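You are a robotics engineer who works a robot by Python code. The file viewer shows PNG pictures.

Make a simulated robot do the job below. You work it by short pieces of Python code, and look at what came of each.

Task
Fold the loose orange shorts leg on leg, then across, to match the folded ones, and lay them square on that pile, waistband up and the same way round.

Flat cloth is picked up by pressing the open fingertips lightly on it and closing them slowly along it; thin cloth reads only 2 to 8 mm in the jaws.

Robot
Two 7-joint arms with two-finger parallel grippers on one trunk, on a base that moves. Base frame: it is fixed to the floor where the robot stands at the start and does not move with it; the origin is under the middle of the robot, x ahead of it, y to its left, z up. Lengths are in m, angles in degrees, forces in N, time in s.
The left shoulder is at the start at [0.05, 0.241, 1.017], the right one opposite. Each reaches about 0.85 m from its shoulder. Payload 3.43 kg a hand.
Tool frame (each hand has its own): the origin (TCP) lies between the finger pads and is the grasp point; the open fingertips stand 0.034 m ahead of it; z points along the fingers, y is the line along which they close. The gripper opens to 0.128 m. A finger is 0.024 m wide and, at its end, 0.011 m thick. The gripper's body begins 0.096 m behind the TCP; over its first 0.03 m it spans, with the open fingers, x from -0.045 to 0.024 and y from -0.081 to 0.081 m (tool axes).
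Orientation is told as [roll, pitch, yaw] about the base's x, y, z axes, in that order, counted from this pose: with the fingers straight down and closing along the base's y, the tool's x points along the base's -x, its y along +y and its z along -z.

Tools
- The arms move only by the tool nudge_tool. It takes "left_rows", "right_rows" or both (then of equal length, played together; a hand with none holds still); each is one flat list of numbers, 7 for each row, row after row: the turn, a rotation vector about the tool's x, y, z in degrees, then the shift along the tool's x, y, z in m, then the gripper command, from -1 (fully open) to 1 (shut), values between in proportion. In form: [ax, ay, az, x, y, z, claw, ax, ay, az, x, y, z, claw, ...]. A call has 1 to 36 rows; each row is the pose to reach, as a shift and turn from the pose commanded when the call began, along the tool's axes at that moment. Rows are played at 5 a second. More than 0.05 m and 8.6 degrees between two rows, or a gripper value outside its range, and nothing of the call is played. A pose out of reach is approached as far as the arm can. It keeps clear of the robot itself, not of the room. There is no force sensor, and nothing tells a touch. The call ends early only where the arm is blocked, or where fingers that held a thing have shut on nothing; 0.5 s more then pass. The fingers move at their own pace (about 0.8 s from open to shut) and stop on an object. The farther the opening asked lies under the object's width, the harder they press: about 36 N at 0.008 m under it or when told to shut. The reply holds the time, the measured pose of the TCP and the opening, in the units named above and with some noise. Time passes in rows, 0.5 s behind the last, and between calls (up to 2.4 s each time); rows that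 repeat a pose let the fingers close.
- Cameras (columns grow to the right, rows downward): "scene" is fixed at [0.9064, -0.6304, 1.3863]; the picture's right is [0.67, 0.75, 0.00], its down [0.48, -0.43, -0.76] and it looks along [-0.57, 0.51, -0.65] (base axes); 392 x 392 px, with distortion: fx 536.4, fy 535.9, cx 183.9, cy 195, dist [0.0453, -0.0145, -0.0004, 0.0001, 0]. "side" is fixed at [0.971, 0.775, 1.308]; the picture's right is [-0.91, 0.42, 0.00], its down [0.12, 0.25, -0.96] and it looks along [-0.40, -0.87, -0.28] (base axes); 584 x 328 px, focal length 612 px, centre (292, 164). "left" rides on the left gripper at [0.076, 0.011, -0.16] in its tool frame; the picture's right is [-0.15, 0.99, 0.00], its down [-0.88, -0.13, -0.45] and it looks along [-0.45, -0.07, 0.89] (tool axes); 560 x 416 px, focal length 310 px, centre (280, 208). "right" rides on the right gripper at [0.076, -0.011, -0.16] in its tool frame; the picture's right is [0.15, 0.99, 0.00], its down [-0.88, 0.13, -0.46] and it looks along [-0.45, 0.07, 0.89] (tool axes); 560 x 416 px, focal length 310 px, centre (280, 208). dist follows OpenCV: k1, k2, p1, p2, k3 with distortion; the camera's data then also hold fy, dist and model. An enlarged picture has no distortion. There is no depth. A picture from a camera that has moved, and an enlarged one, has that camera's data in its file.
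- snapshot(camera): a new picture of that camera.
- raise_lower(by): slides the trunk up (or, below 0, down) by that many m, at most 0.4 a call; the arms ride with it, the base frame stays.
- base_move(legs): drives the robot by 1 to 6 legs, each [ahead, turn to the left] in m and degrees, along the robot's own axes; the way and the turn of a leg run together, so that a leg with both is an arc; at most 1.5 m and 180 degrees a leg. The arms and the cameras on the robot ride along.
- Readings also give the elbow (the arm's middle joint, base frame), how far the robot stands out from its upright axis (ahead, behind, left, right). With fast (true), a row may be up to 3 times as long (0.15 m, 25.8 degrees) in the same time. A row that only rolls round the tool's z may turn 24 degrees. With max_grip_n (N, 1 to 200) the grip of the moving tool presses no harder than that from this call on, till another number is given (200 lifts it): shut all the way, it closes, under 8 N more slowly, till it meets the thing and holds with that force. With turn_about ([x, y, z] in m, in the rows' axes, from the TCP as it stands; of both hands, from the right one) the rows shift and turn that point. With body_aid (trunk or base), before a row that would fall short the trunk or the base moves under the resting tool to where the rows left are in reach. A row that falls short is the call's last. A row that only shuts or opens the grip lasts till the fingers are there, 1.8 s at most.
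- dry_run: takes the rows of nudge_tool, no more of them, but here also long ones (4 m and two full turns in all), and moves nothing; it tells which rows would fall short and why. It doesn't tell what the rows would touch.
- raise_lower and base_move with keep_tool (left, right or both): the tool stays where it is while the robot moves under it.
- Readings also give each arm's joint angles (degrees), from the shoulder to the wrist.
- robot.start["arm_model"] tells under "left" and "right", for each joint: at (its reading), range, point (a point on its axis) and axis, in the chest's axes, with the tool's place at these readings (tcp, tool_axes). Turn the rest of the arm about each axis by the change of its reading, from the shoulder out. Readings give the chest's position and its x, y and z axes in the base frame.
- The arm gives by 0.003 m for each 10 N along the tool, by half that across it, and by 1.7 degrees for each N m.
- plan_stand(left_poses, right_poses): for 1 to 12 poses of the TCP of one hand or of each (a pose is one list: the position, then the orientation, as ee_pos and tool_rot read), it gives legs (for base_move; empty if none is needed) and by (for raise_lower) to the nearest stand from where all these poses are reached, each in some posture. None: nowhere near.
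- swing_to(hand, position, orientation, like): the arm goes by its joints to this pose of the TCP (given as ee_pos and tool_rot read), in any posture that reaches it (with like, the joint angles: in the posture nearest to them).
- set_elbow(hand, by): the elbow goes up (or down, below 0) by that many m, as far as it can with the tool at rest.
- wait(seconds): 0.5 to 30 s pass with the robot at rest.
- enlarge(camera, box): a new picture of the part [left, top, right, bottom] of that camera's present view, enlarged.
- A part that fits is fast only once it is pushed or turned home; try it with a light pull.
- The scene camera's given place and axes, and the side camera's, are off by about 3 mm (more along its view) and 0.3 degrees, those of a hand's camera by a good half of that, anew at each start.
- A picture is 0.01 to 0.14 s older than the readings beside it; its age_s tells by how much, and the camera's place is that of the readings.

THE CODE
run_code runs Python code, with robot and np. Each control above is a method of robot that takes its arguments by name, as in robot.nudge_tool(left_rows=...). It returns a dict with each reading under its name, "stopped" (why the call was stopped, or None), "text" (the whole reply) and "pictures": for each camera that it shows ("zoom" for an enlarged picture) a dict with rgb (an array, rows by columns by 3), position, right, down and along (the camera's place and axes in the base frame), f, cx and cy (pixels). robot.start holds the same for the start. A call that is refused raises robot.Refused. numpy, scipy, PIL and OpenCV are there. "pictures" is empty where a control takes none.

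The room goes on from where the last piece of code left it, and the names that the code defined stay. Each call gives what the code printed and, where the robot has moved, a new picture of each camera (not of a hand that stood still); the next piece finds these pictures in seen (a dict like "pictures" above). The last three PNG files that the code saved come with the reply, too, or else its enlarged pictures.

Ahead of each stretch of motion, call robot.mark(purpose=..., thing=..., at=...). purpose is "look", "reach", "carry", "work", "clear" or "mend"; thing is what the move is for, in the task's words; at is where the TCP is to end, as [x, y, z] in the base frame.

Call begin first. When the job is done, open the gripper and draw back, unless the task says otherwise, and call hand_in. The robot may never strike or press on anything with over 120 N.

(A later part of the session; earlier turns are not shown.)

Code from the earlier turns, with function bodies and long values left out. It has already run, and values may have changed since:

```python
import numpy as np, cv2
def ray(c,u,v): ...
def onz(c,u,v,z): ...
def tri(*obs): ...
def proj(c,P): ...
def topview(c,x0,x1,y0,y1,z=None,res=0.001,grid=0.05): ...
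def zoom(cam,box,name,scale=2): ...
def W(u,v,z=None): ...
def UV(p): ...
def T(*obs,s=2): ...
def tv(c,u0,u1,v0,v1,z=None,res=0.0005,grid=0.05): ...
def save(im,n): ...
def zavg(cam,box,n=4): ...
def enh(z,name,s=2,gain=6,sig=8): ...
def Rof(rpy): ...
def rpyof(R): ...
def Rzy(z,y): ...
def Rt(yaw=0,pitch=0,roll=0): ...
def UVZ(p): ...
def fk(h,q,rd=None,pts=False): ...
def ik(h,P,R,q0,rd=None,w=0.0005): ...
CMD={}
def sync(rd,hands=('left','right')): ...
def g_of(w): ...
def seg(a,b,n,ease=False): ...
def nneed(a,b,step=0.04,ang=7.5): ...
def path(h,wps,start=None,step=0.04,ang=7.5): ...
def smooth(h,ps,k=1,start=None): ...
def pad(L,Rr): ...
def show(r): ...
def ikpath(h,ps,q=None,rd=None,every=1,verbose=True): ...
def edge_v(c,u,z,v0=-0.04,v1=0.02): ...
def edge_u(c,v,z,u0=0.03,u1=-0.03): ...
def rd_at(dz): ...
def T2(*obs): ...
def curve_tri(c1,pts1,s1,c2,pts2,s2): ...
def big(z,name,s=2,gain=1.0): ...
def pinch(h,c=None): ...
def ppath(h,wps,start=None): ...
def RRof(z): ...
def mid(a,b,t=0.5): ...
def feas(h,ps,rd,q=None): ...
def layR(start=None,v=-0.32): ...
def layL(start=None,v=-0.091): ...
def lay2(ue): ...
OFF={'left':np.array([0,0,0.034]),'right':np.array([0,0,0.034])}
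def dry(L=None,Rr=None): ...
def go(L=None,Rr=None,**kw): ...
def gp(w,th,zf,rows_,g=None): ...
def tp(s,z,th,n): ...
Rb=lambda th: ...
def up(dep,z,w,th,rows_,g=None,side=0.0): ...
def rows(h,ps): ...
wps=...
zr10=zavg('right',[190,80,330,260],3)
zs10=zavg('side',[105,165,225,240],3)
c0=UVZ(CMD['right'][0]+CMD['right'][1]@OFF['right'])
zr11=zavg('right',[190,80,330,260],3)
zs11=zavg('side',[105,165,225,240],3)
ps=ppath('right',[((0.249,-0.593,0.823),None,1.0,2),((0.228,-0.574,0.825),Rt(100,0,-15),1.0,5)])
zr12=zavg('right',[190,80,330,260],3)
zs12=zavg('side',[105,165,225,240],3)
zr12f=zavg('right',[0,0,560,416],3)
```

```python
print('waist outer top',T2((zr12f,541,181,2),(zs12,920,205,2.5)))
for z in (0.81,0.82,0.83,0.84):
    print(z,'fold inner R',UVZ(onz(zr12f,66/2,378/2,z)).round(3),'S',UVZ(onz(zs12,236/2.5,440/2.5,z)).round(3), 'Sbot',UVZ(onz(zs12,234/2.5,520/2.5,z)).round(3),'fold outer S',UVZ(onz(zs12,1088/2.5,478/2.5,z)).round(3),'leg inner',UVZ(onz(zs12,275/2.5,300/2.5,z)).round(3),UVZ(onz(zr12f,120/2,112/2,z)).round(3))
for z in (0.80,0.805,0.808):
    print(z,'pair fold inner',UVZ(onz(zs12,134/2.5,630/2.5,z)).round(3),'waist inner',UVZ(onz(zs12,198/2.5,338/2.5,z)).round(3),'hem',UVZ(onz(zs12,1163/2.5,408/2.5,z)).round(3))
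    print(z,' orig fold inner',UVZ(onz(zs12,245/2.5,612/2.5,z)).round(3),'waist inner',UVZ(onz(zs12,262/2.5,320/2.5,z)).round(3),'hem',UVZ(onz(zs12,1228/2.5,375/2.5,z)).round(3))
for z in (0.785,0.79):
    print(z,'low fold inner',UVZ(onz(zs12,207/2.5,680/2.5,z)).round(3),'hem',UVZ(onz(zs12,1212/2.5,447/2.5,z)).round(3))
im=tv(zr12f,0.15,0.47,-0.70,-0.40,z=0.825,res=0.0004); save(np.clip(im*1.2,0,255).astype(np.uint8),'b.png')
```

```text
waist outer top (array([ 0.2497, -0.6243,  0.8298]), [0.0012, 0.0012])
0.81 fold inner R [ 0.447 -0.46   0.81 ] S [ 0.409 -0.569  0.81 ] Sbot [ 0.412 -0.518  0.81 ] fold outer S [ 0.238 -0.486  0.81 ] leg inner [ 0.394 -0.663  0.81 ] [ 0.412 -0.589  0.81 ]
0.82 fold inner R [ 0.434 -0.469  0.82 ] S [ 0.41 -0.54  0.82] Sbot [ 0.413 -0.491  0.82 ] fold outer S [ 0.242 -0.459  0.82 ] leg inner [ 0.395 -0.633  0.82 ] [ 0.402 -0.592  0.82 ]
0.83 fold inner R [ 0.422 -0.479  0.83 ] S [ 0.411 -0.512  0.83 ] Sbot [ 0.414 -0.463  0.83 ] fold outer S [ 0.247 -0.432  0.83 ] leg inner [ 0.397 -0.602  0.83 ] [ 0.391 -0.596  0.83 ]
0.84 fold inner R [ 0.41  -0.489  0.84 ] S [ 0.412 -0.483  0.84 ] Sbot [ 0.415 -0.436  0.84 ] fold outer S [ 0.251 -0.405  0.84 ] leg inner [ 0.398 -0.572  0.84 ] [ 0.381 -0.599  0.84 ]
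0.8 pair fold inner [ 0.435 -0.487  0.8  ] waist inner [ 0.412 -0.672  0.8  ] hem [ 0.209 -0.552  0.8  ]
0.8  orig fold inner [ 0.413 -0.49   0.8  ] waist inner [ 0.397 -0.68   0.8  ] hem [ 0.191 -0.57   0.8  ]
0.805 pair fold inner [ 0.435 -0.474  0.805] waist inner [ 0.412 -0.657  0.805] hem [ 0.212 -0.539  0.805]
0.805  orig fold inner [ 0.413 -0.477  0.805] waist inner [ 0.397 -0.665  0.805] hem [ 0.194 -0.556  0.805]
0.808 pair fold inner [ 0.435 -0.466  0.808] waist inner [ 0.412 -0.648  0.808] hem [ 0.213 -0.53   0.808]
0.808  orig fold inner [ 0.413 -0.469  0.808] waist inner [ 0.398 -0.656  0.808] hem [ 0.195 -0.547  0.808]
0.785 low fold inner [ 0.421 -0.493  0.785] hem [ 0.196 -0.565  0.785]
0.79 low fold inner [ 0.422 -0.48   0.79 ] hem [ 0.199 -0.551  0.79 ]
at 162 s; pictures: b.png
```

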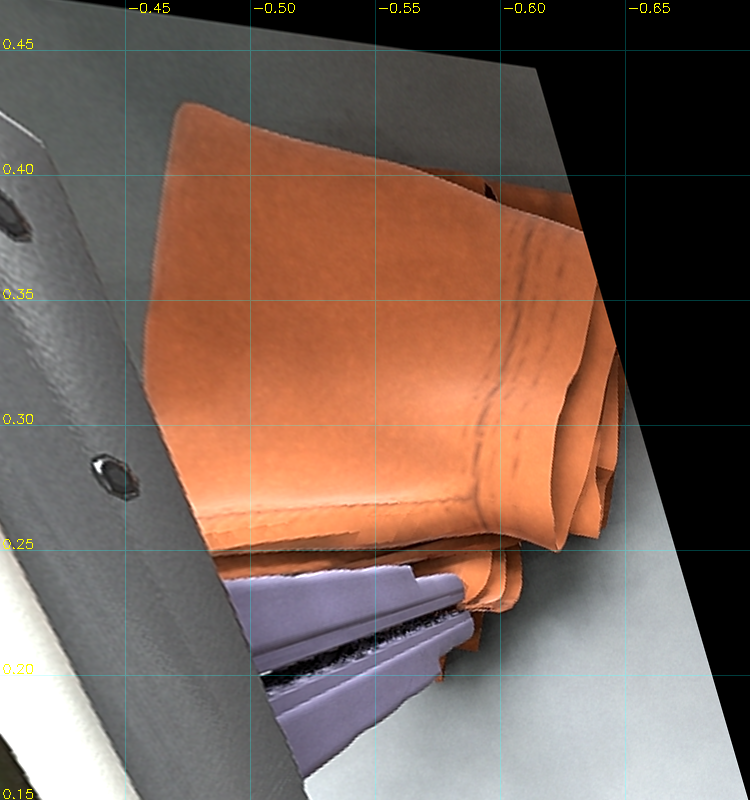

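```python
az=10; n_=np.array([np.cos(np.radians(az)),np.sin(np.radians(az))]); e_=np.array([0.2305,-0.5735])
rel=[up(0,0.8205,0.005,13,1,g=1.0),up(0,0.8205,0.016,10,1),up(0,0.820,0.028,7,1),up(-0.004,0.8195,0.032,6,1),up(-0.022,0.819,0.032,6,2),up(-0.030,0.845,0.03,8,1)]
ps=ppath('right',rel)
Rp=Rt(127,0,-15)
trav=[((0.225,-0.565,0.885),Rt(105,0,-9),g_of(0.02),2),((0.40,-0.48,0.89),Rt(123,0,-14),g_of(0.0),5),((0.447,-0.453,0.865),Rp,1.0,2)]
ps2=ppath('right',trav,start=ps[-1])
ps3=ppath('right',[((0.449,-0.452,0.802),None,1.0,3),((0.424,-0.464,0.802),None,1.0,4)],start=ps2[-1])
print(dry(None,ps+ps2+ps3))
```

```text
23 rows; every row is in reach
True
at 162 s; pictures: scene, side
```

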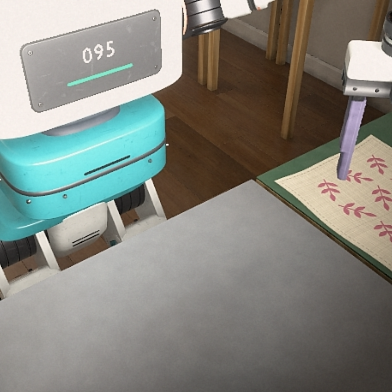

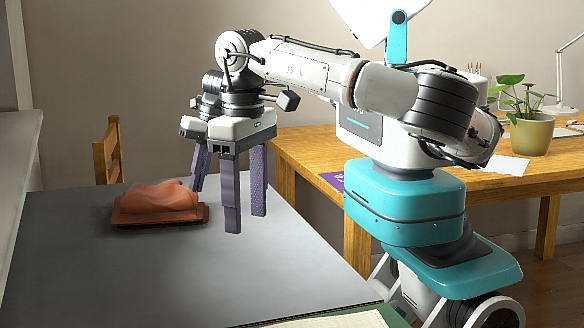

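```python
ps=ppath('right',rel+[((0.222,-0.568,0.878),Rt(103,0,-9),g_of(0.03),2)])
robot.mark(purpose='clear',thing='leg hems of the orange shorts',at=list(map(float,ps[-1][0])))
r=go(None,ps)
zs13=zavg('side',[105,165,225,240],3); big(zs13,'b.png',2.5,1.2)
zr13f=zavg('right',[0,0,560,416],3); big(zr13f,'c.png',2,1.3)
zr13=zavg('right',[150,80,330,260],3); big(zr13,'a.png',2,1.3)
```

```text
9 rows; every row is in reach
t 164.2 stopped None chest z 1.0575
left uvz [ 0.2403 -0.0193  0.9802] rot [-0.1, 0.1, -51.0] w 0.0692 q [117.6, 46.3, -97.9, 98.3, 110.7, -99.4, 7.0] elb [0.0439 0.2008 1.161 ] err [0.0004 0.0007 0.0002]
right uvz [ 0.2156 -0.5686  0.9095] rot [-9.0, -0.1, 96.6] w 0.0317 q [118.1, 70.7, -105.8, 117.0, -82.0, 88.0, 123.3] elb [-0.0405 -0.7787  1.109 ] err [-0.0011  0.0007 -0.0021]
at 164 s; pictures: scene, right, side, b.png, c.png, a.png
```

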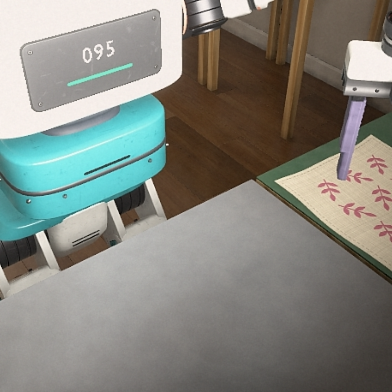

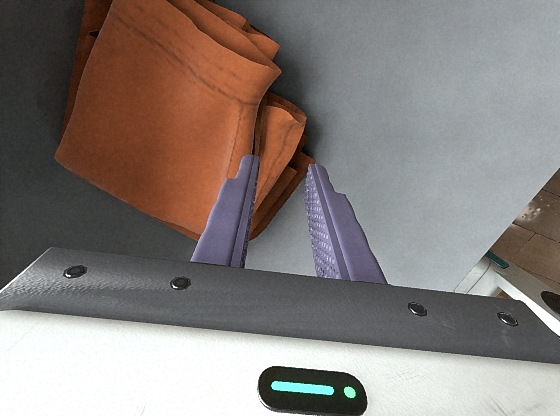

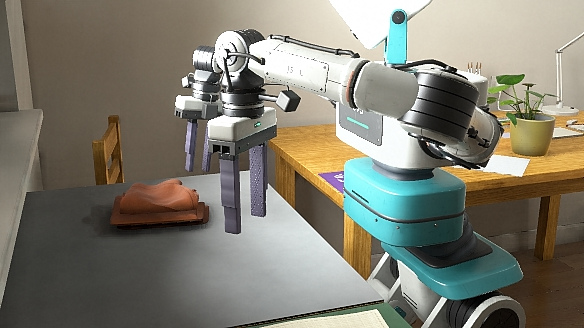

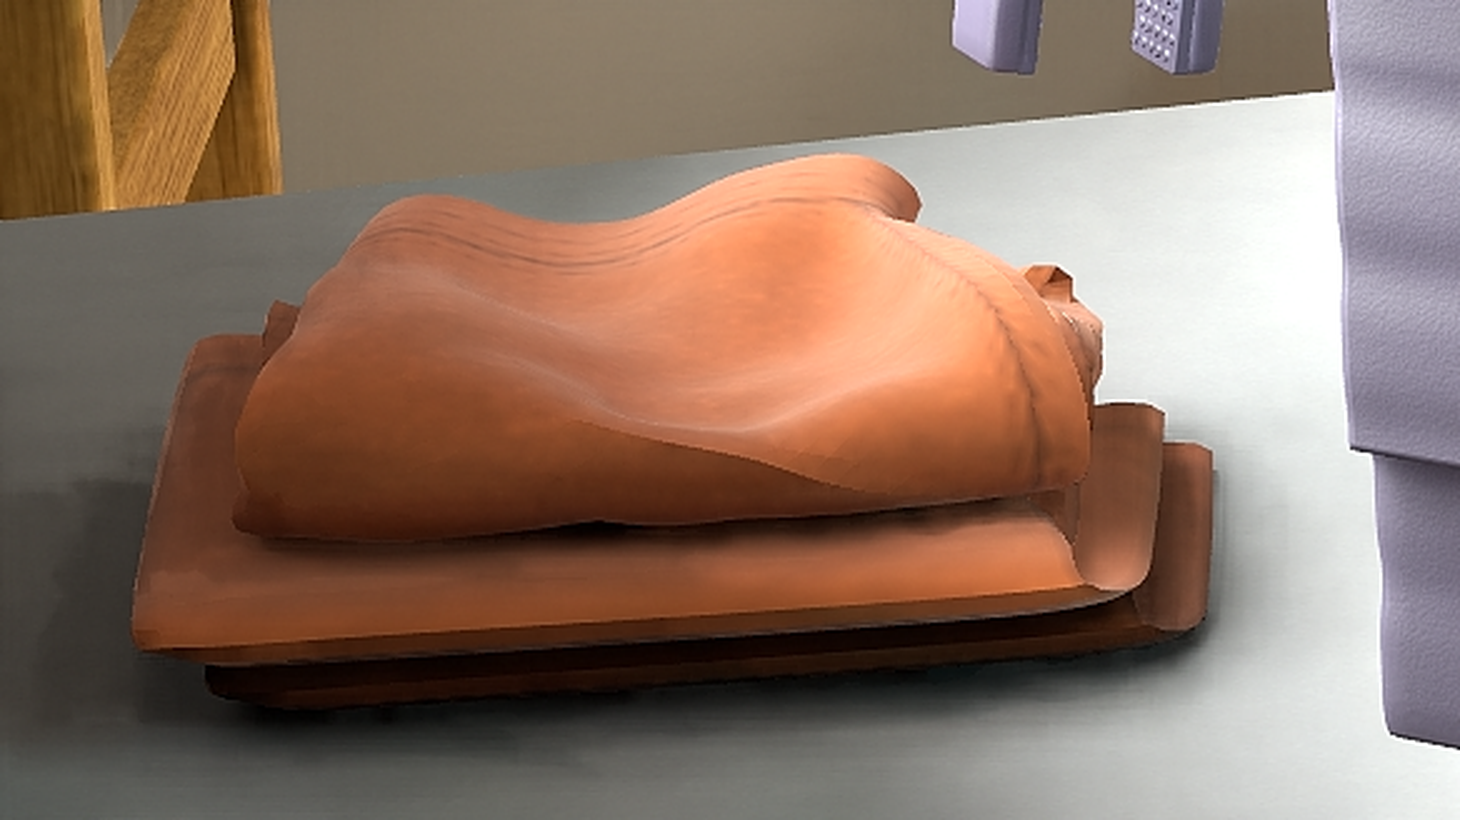

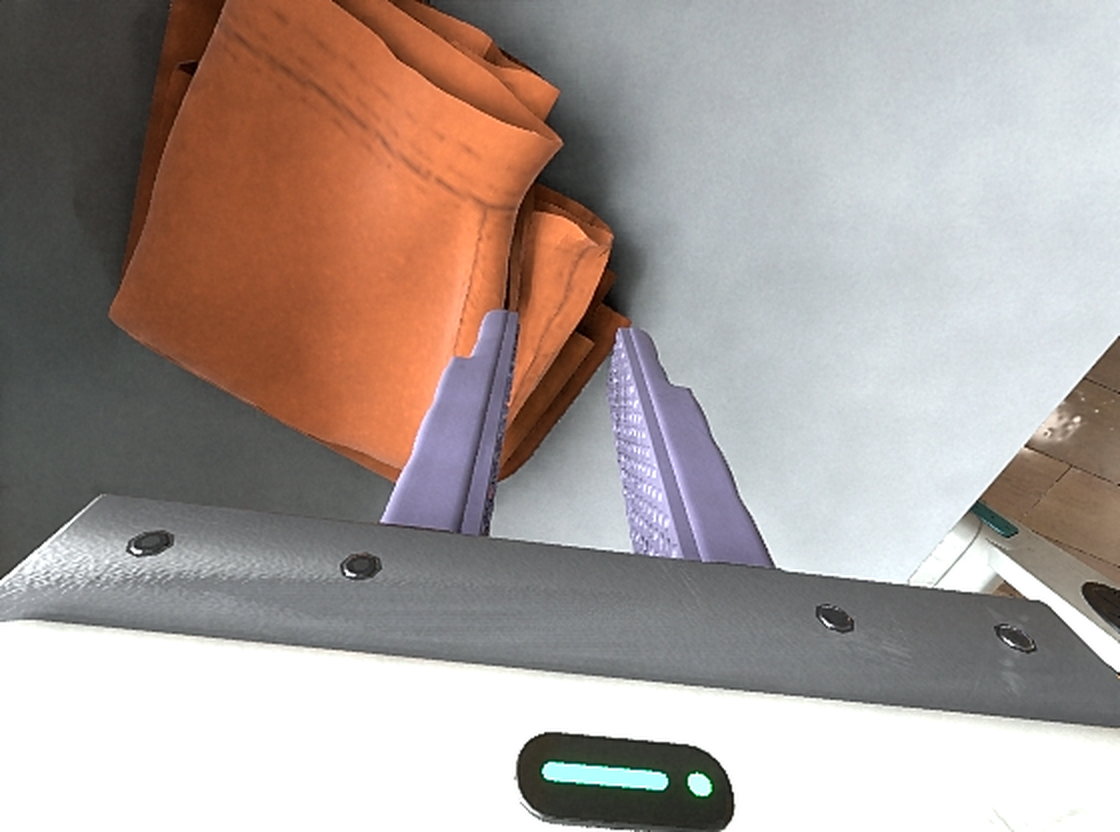

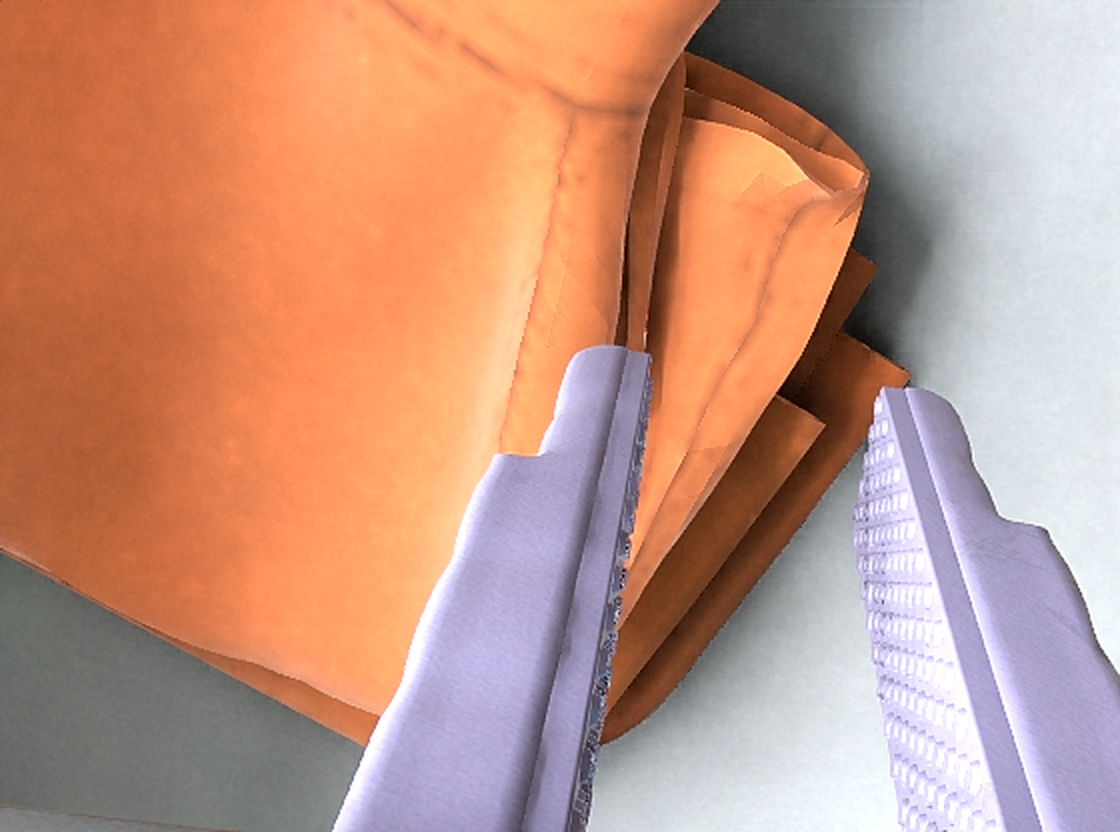

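```python
trav=[((0.40,-0.48,0.885),Rt(122,0,-14),g_of(0.0),6),((0.449,-0.452,0.855),Rp,1.0,3)]
ps=smooth('right',ppath('right',trav))
robot.mark(purpose='mend',thing='upper folded pair of the pile, slid back to its place',at=list(map(float,ps[-1][0])))
r=go(None,ps)
zs14=zavg('side',[95,155,235,245],3); big(zs14,'b.png',2.2,1.2)
zr14f=zavg('right',[0,0,560,416],3); big(zr14f,'c.png',2,1.2)
im=tv(zr14f,0.17,0.49,-0.70,-0.40,z=0.805,res=0.0004); save(np.clip(im*1.2,0,255).astype(np.uint8),'a.png')
```

```text
9 rows; every row is in reach
t 166.5 stopped None chest z 1.0563
left uvz [ 0.2402 -0.0193  0.9804] rot [-0.1, 0.1, -51.0] w 0.0692 q [117.7, 46.2, -97.8, 98.2, 110.8, -99.5, 7.0] elb [0.0439 0.2008 1.16  ] err [0.0003 0.0007 0.0004]
right uvz [ 0.4415 -0.4566  0.8857] rot [-14.8, 0.0, 120.9] w 0.0 q [101.3, 29.4, -100.9, 59.7, -77.0, 75.7, 82.7] elb [ 0.1242 -0.6253  1.108 ] err [-0.0004  0.0008 -0.0021]
at 166 s; pictures: scene, right, side, b.png, c.png, a.png
```

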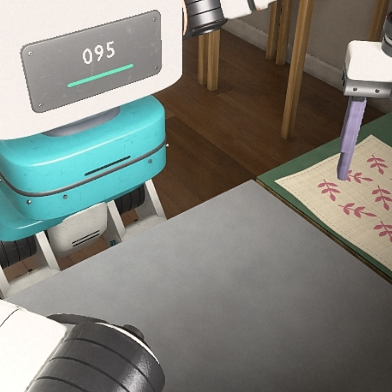

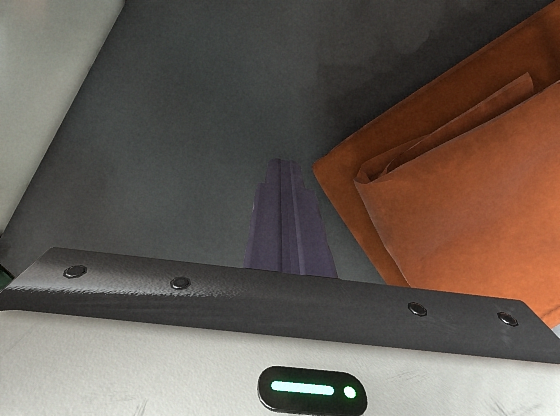

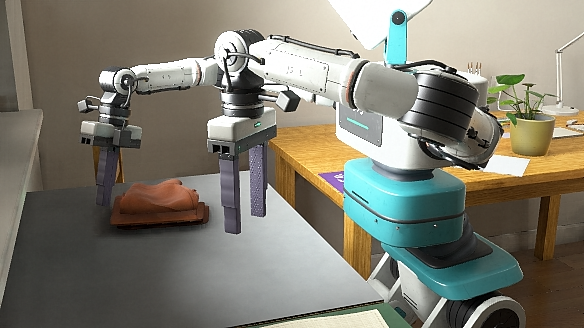

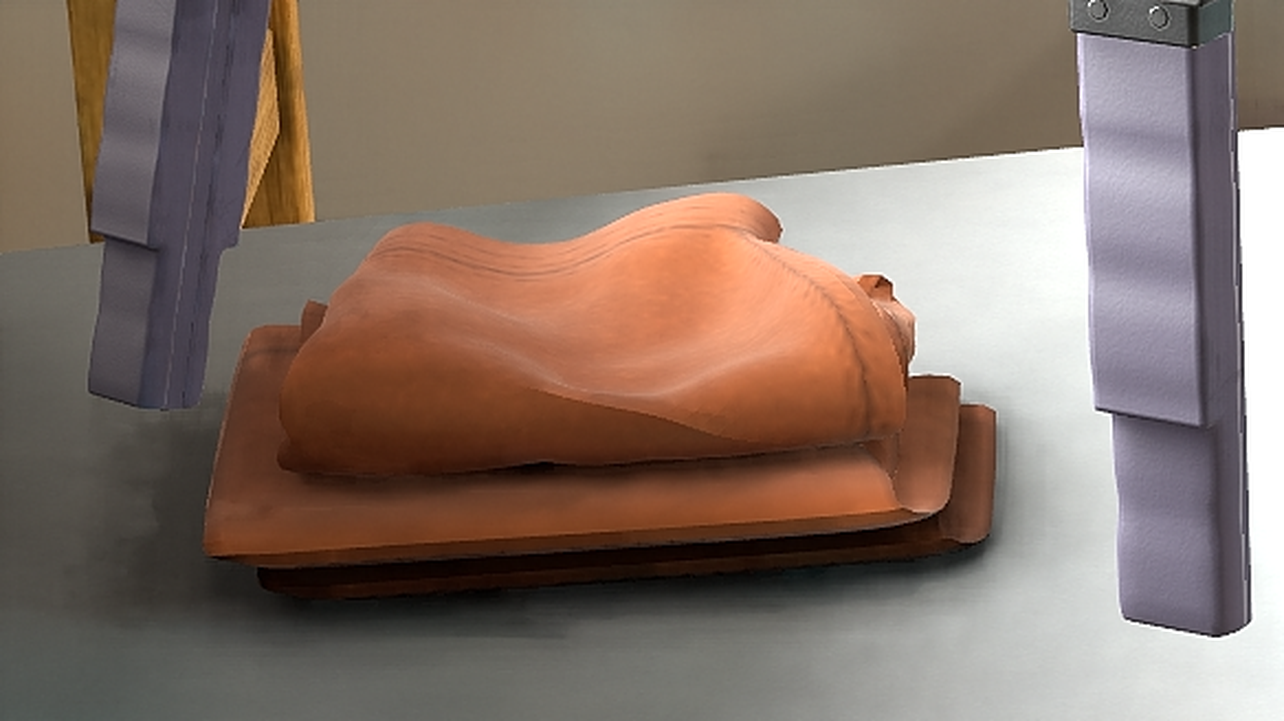

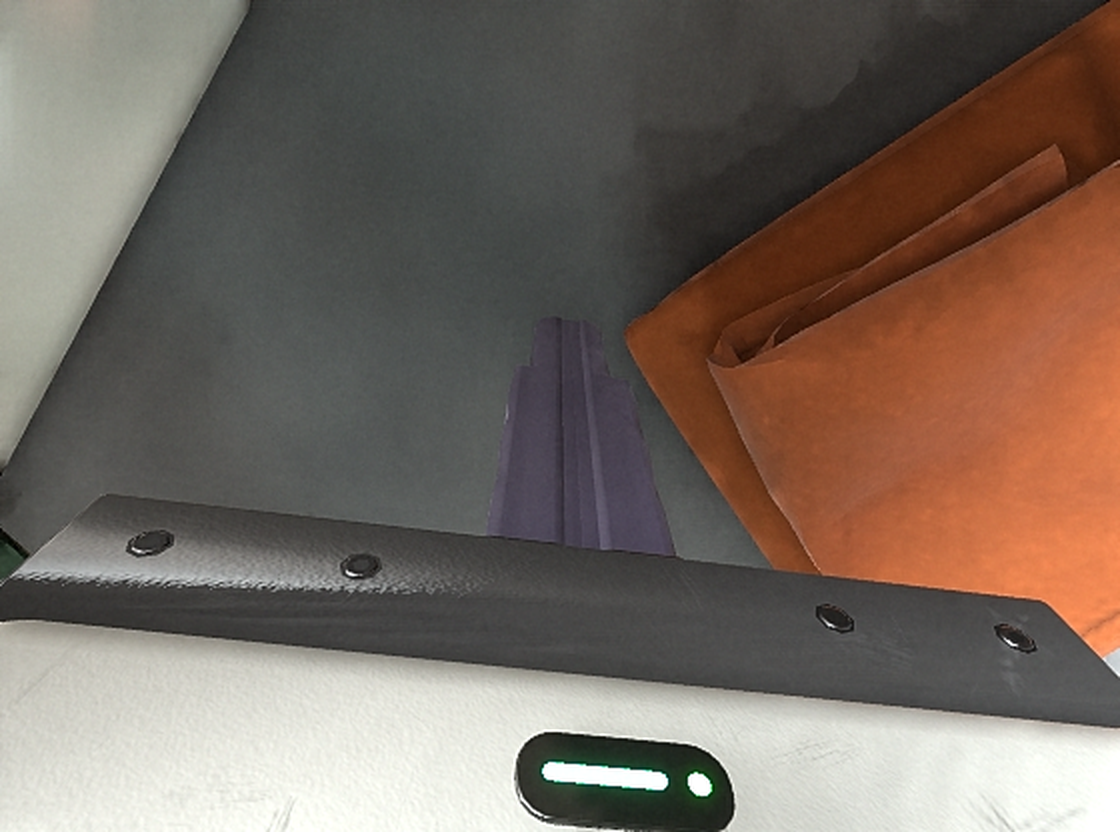

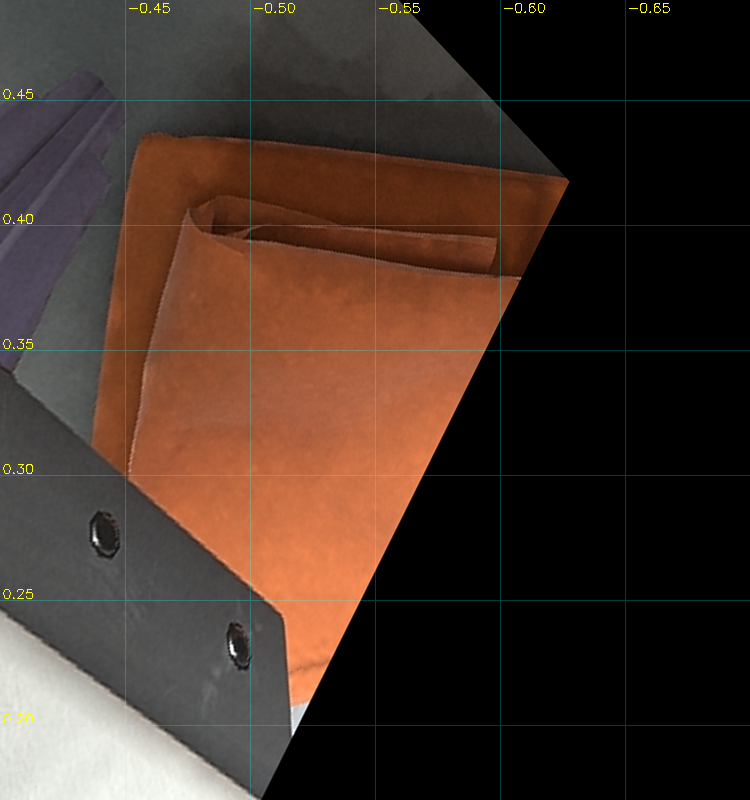

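```python
ps=ppath('right',[((0.452,-0.445,0.812),None,1.0,2),((0.450,-0.446,0.802),None,1.0,1),((0.425,-0.458,0.802),None,1.0,5)])
robot.mark(purpose='mend',thing='upper folded pair of the pile, slid back to its place',at=list(map(float,ps[-1][0])))
r=go(None,ps)
zs15=zavg('side',[105,165,225,240],3); big(zs15,'b.png',2.5,1.2)
zr15f=zavg('right',[0,0,560,416],3); big(zr15f,'c.png',2,1.2)
im=tv(zr15f,0.17,0.49,-0.70,-0.40,z=0.805,res=0.0004); save(np.clip(im*1.2,0,255).astype(np.uint8),'a.png')
```

```text
8 rows; every row is in reach
t 168.5 stopped None chest z 1.0563
left uvz [ 0.2405 -0.0191  0.9801] rot [-0.2, 0.1, -51.0] w 0.0692 q [117.7, 46.2, -97.8, 98.2, 110.8, -99.5, 6.9] elb [0.0439 0.2008 1.16  ] err [0.0006 0.0009 0.0001]
right uvz [ 0.4175 -0.4625  0.8328] rot [-15.0, 0.1, 120.8] w 0.0 q [97.7, 35.2, -102.8, 70.7, -80.9, 69.3, 87.9] elb [ 0.1121 -0.6538  1.087 ] err [-0.0004  0.0009 -0.002 ]
at 168 s; pictures: scene, right, side, b.png, c.png, a.png
```

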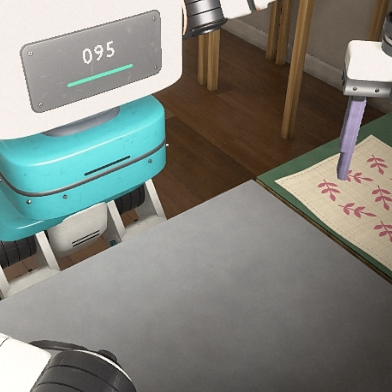

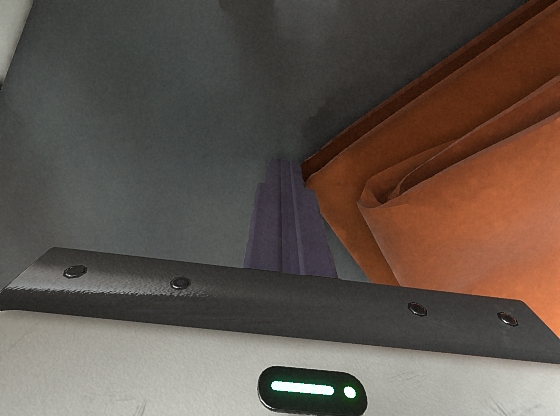

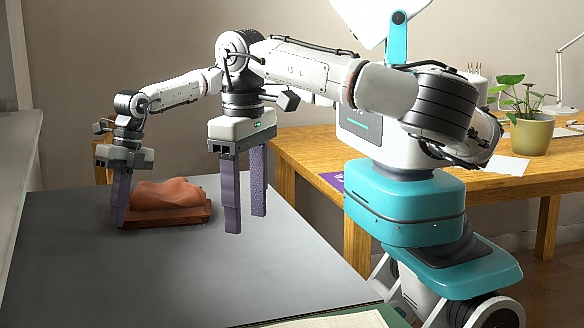

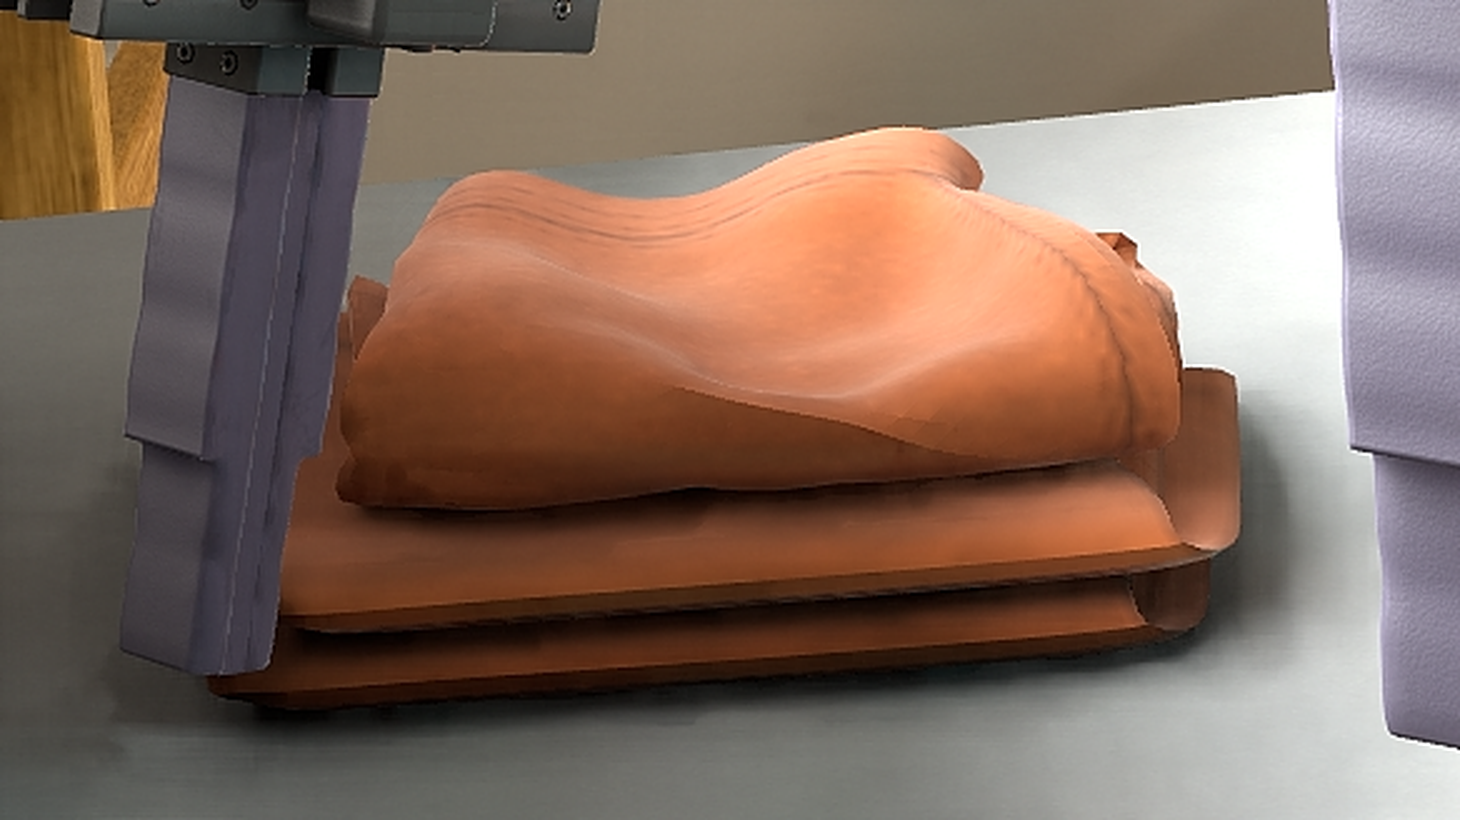

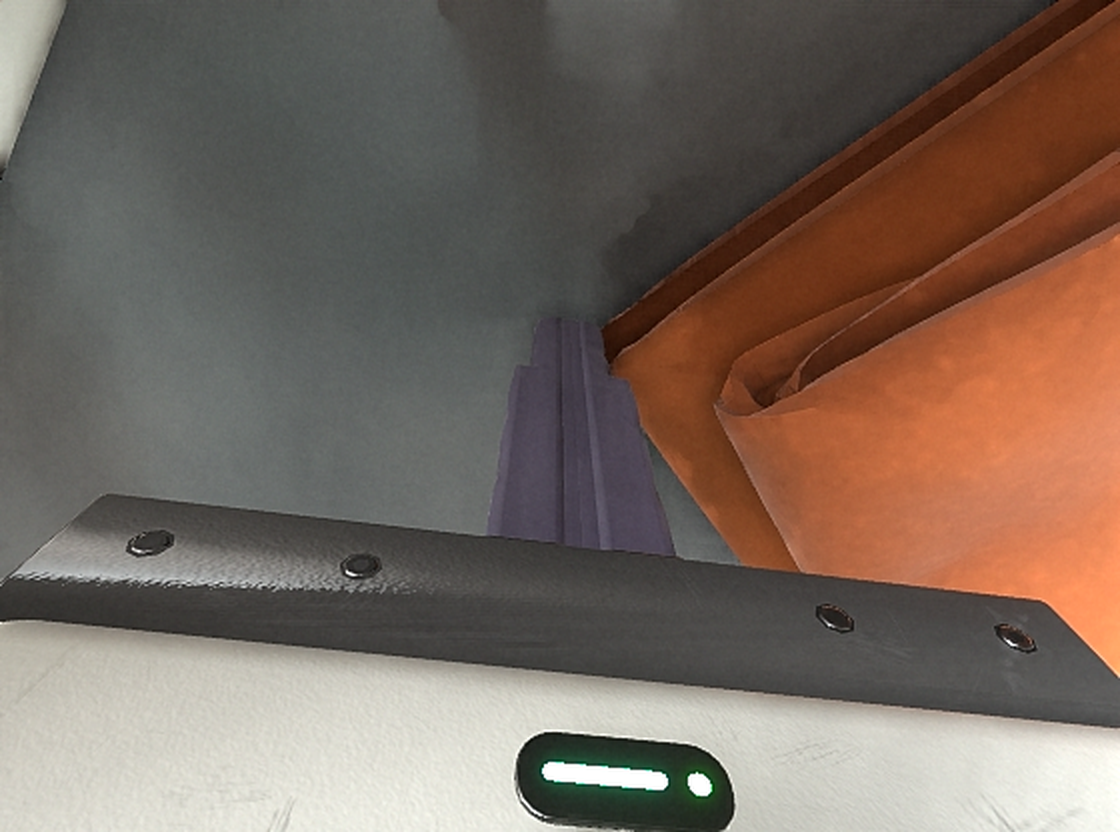

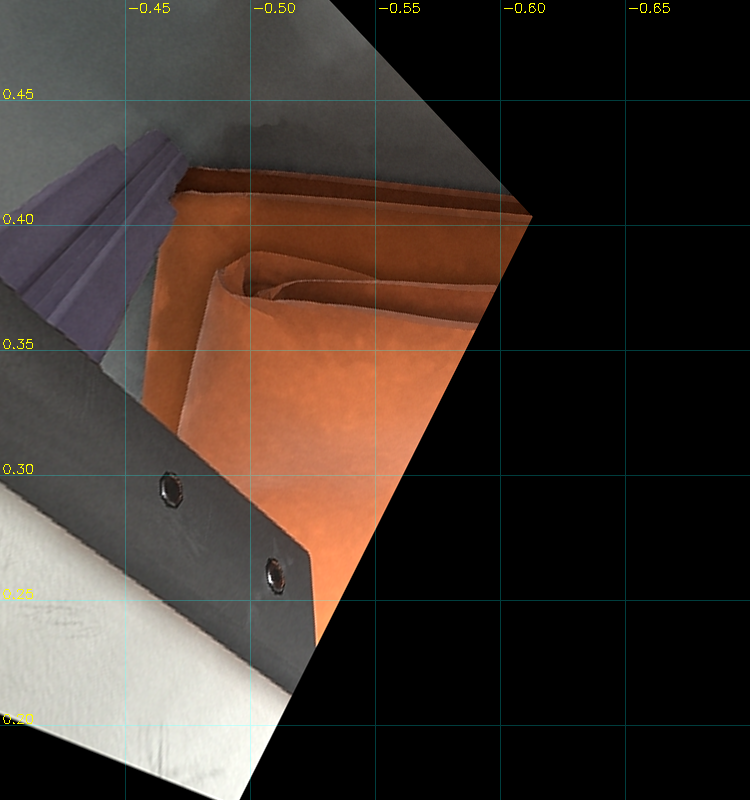

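```python
R7=Rt(127,0,0); G=g_of(0.088)
ps=ppath('right',[((0.429,-0.455,0.832),None,1.0,1),((0.412,-0.472,0.870),Rt(127,0,-11),g_of(0.015),2),((0.325,-0.543,0.872),Rt(127,0,-2),G,3),((0.312,-0.552,0.848),R7,G,2),((0.312,-0.552,0.826),R7,G,2)])
robot.mark(purpose='mend',thing='folded orange shorts, slid square on the pile',at=list(map(float,ps[-1][0])))
r=go(None,ps)
zs16=zavg('side',[105,165,225,240],3); big(zs16,'b.png',2.5,1.2)
zr16f=zavg('right',[0,0,560,416],3); big(zr16f,'c.png',2,1.2)
```

```text
10 rows; every row is in reach
t 170.8 stopped None chest z 1.0574
left uvz [ 0.2402 -0.0192  0.9804] rot [-0.1, 0.1, -51.0] w 0.0692 q [117.6, 46.3, -97.9, 98.3, 110.8, -99.4, 7.0] elb [0.0439 0.2008 1.161 ] err [0.0003 0.0008 0.0004]
right uvz [ 0.3113 -0.5516  0.8587] rot [-0.1, 0.0, 120.7] w 0.0882 q [105.9, 49.5, -106.6, 87.4, -79.5, 86.0, 89.7] elb [ 0.0593 -0.7147  1.111 ] err [-0.0007  0.0004 -0.0013]
at 171 s; pictures: scene, right, side, b.png, c.png
```

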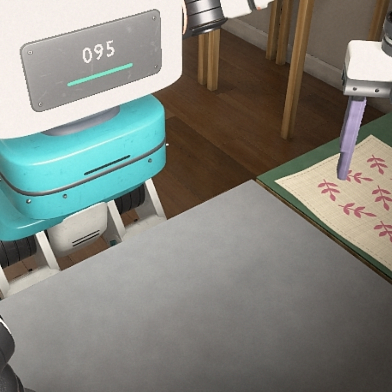

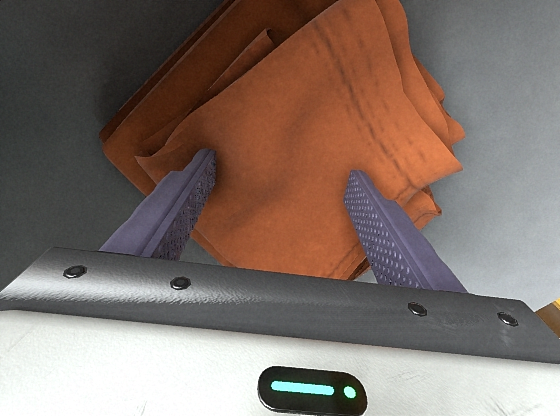

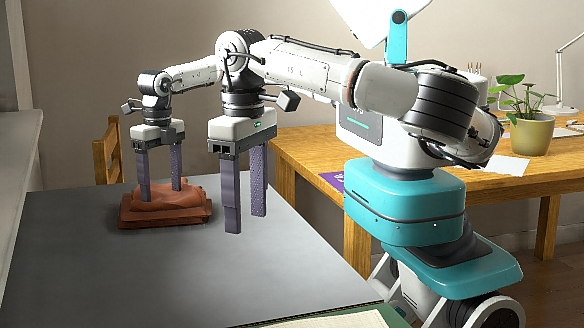

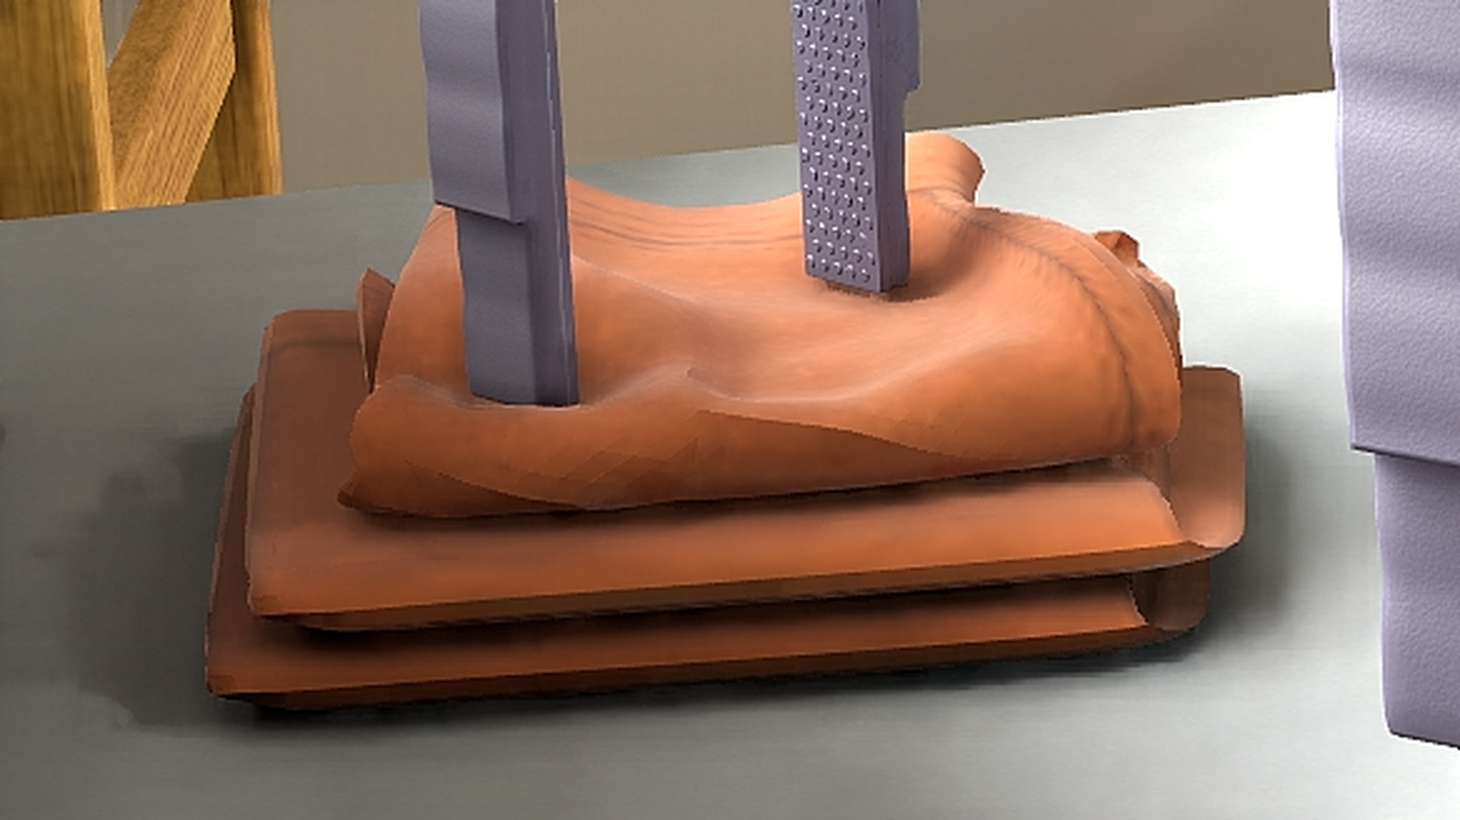

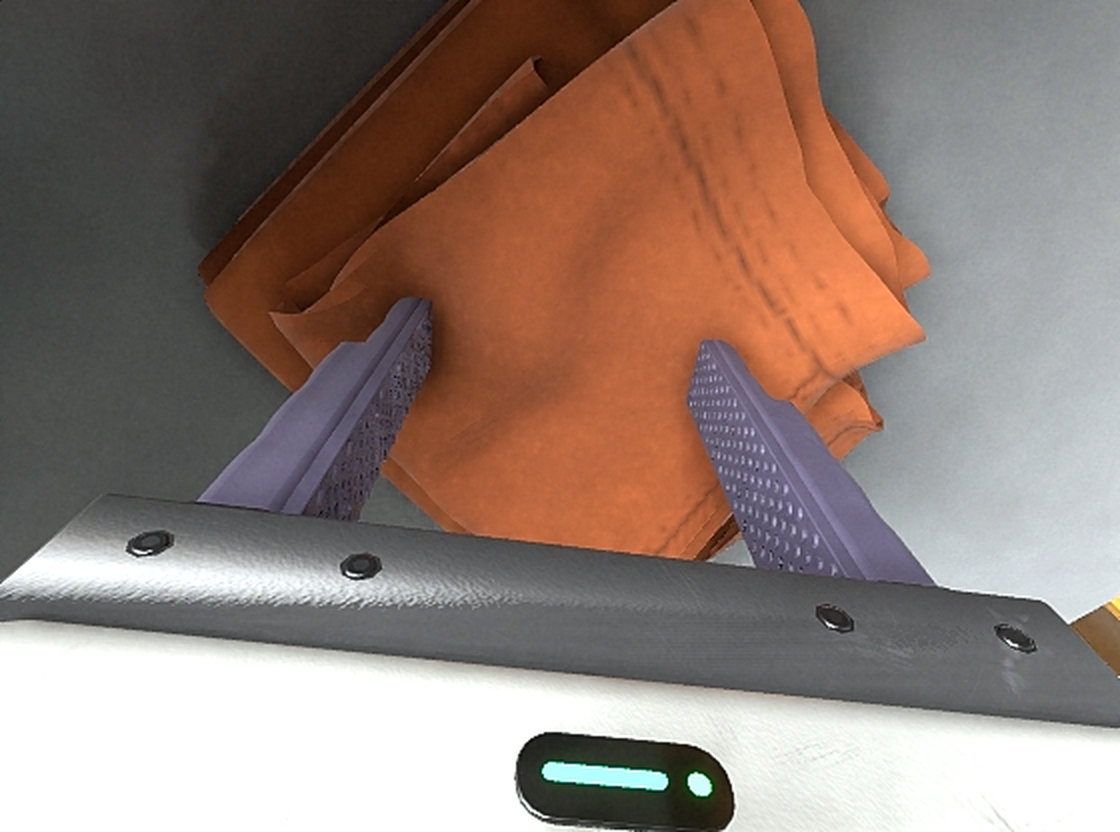

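```python
ps=ppath('right',[((0.313,-0.5515,0.8238),None,G,1),((0.324,-0.545,0.8238),Rt(129,0,0),G,3)])
robot.mark(purpose='mend',thing='folded orange shorts, slid square on the pile',at=list(map(float,ps[-1][0])))
r=go(None,ps)
zs17=zavg('side',[105,165,225,240],3); big(zs17,'b.png',2.5,1.2)
zr17f=zavg('right',[0,0,560,416],3); big(zr17f,'c.png',2,1.2)
```

```text
4 rows; every row is in reach
t 172.0 stopped None chest z 1.0574
left uvz [ 0.2399 -0.0192  0.9804] rot [-0.1, 0.1, -51.0] w 0.0692 q [117.6, 46.3, -97.9, 98.3, 110.8, -99.4, 7.0] elb [0.0439 0.2008 1.161 ] err [-0.      0.0008  0.0004]
right uvz [ 0.3224 -0.5451  0.8569] rot [-0.2, 0.0, 122.8] w 0.0881 q [104.9, 47.2, -106.2, 84.3, -79.4, 85.8, 87.0] elb [ 0.0684 -0.7057  1.11  ] err [-0.0017  0.     -0.0009]
at 172 s; pictures: scene, right, side, b.png, c.png
```

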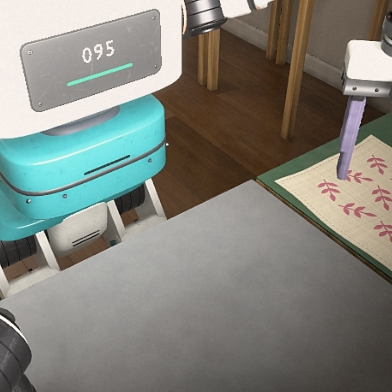

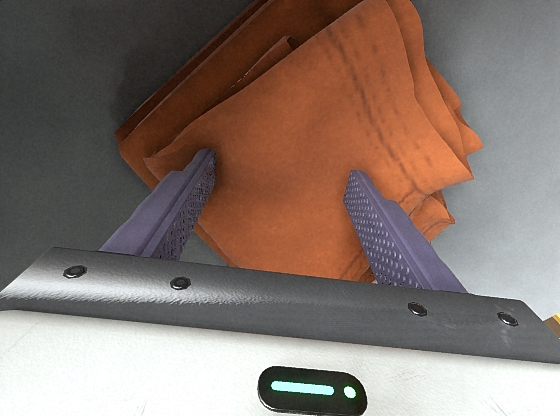

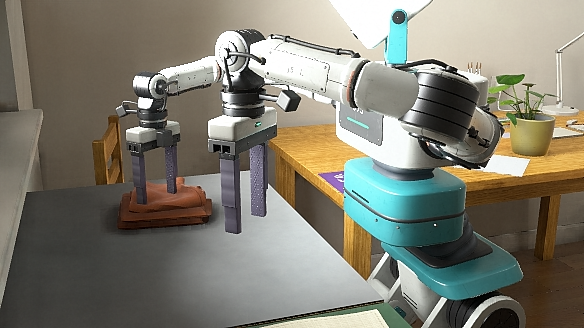

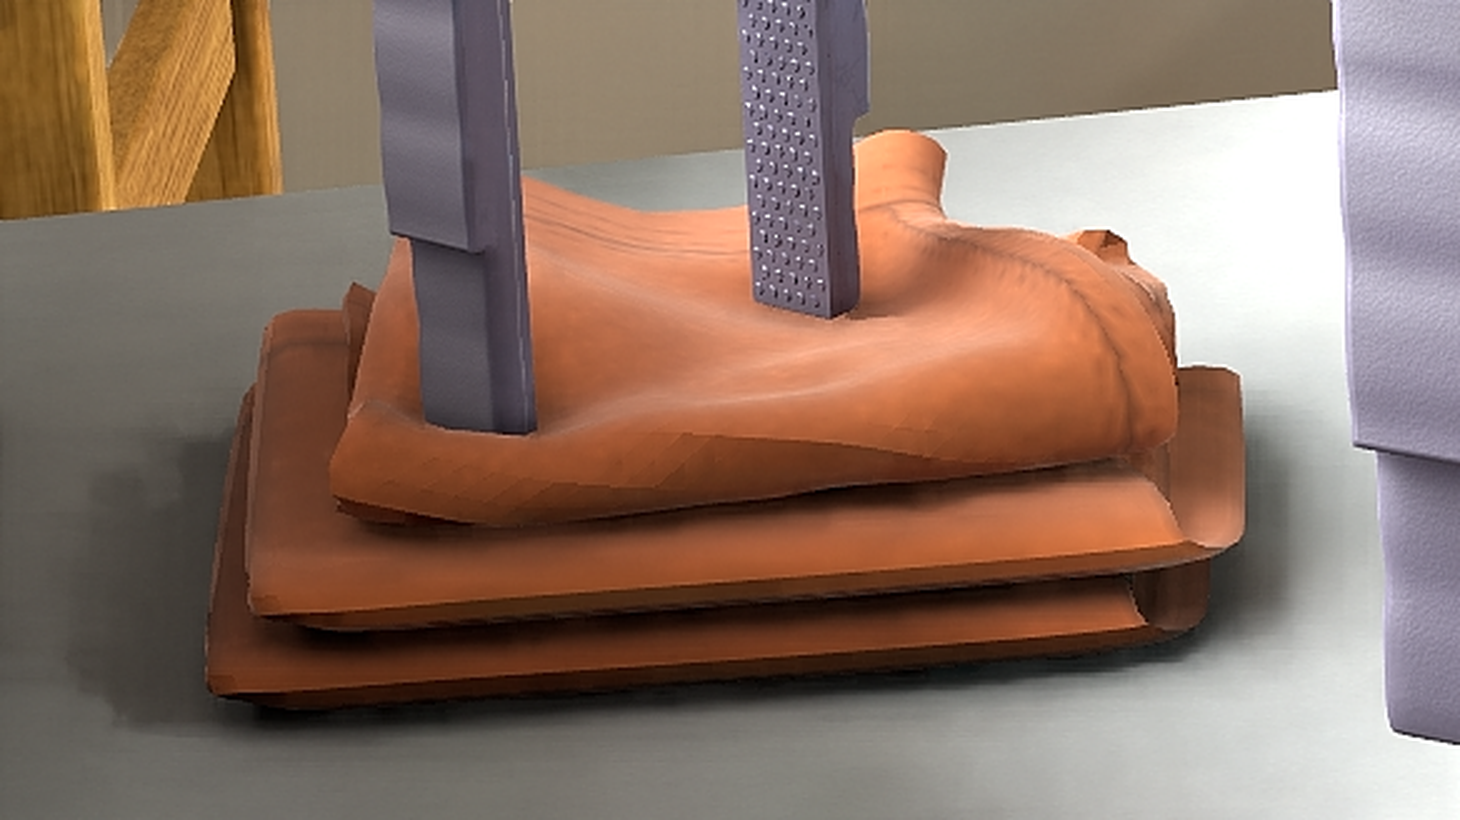

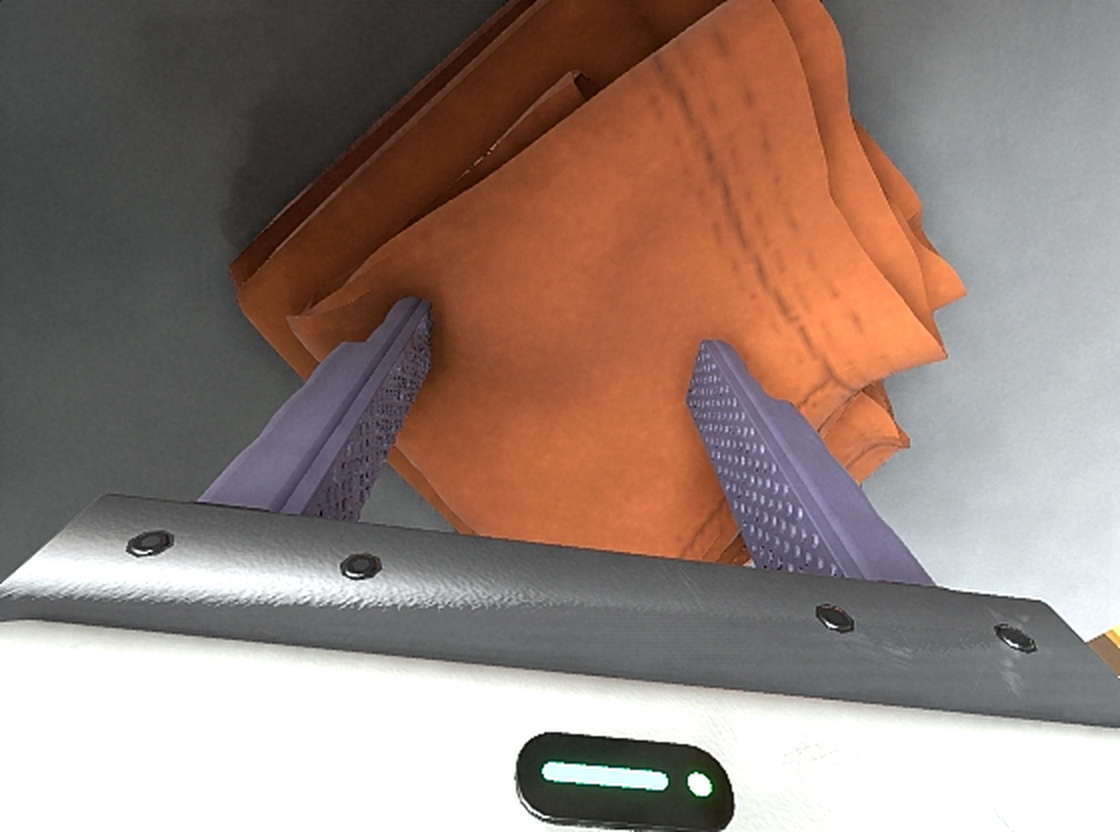

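```python
for z in (0.812,0.825):
    im=tv(zr17f,0.17,0.45,-0.70,-0.42,z=z,res=0.0003); save(np.clip(im*1.3,0,255).astype(np.uint8),'a%d.png'%int(z*1000))
for (yaw,th,pit,u) in [(100,10,0,0.385),(100,15,0,0.385),(100,20,0,0.385),(115,15,0,0.385),(100,10,0,0.405),(100,5,0,0.405)]:
    R=Rt(yaw,pit,th)
    p=ppath('right',[((u,-0.53,0.87),R,G,4),((u,-0.53,0.818),R,G,2)])
    print(yaw,th,u,end=' '); dry(None,p)
```

```text
100 10 0.385 6 rows; every row is in reach
100 15 0.385 6 rows; every row is in reach
100 20 0.385 6 rows; right hand would fall short: row 4, 5, 6 (row 4: the arm is stretched; short by 0.011 m and 4.0 degrees; no clear posture reaches the last pose from here; it does with the base 0.1 m ahead and 0.0 to the left; it does with the tool turned by [2.0, -30.0, 0.0] degrees about the base axes; with body_aid the robot looks for a place from which the rows are in reach)
115 15 0.385 6 rows; every row is in reach
100 10 0.405 6 rows; every row is in reach
100 5 0.405 6 rows; every row is in reach
at 172 s; pictures: scene, side, a812.png, a825.png
```

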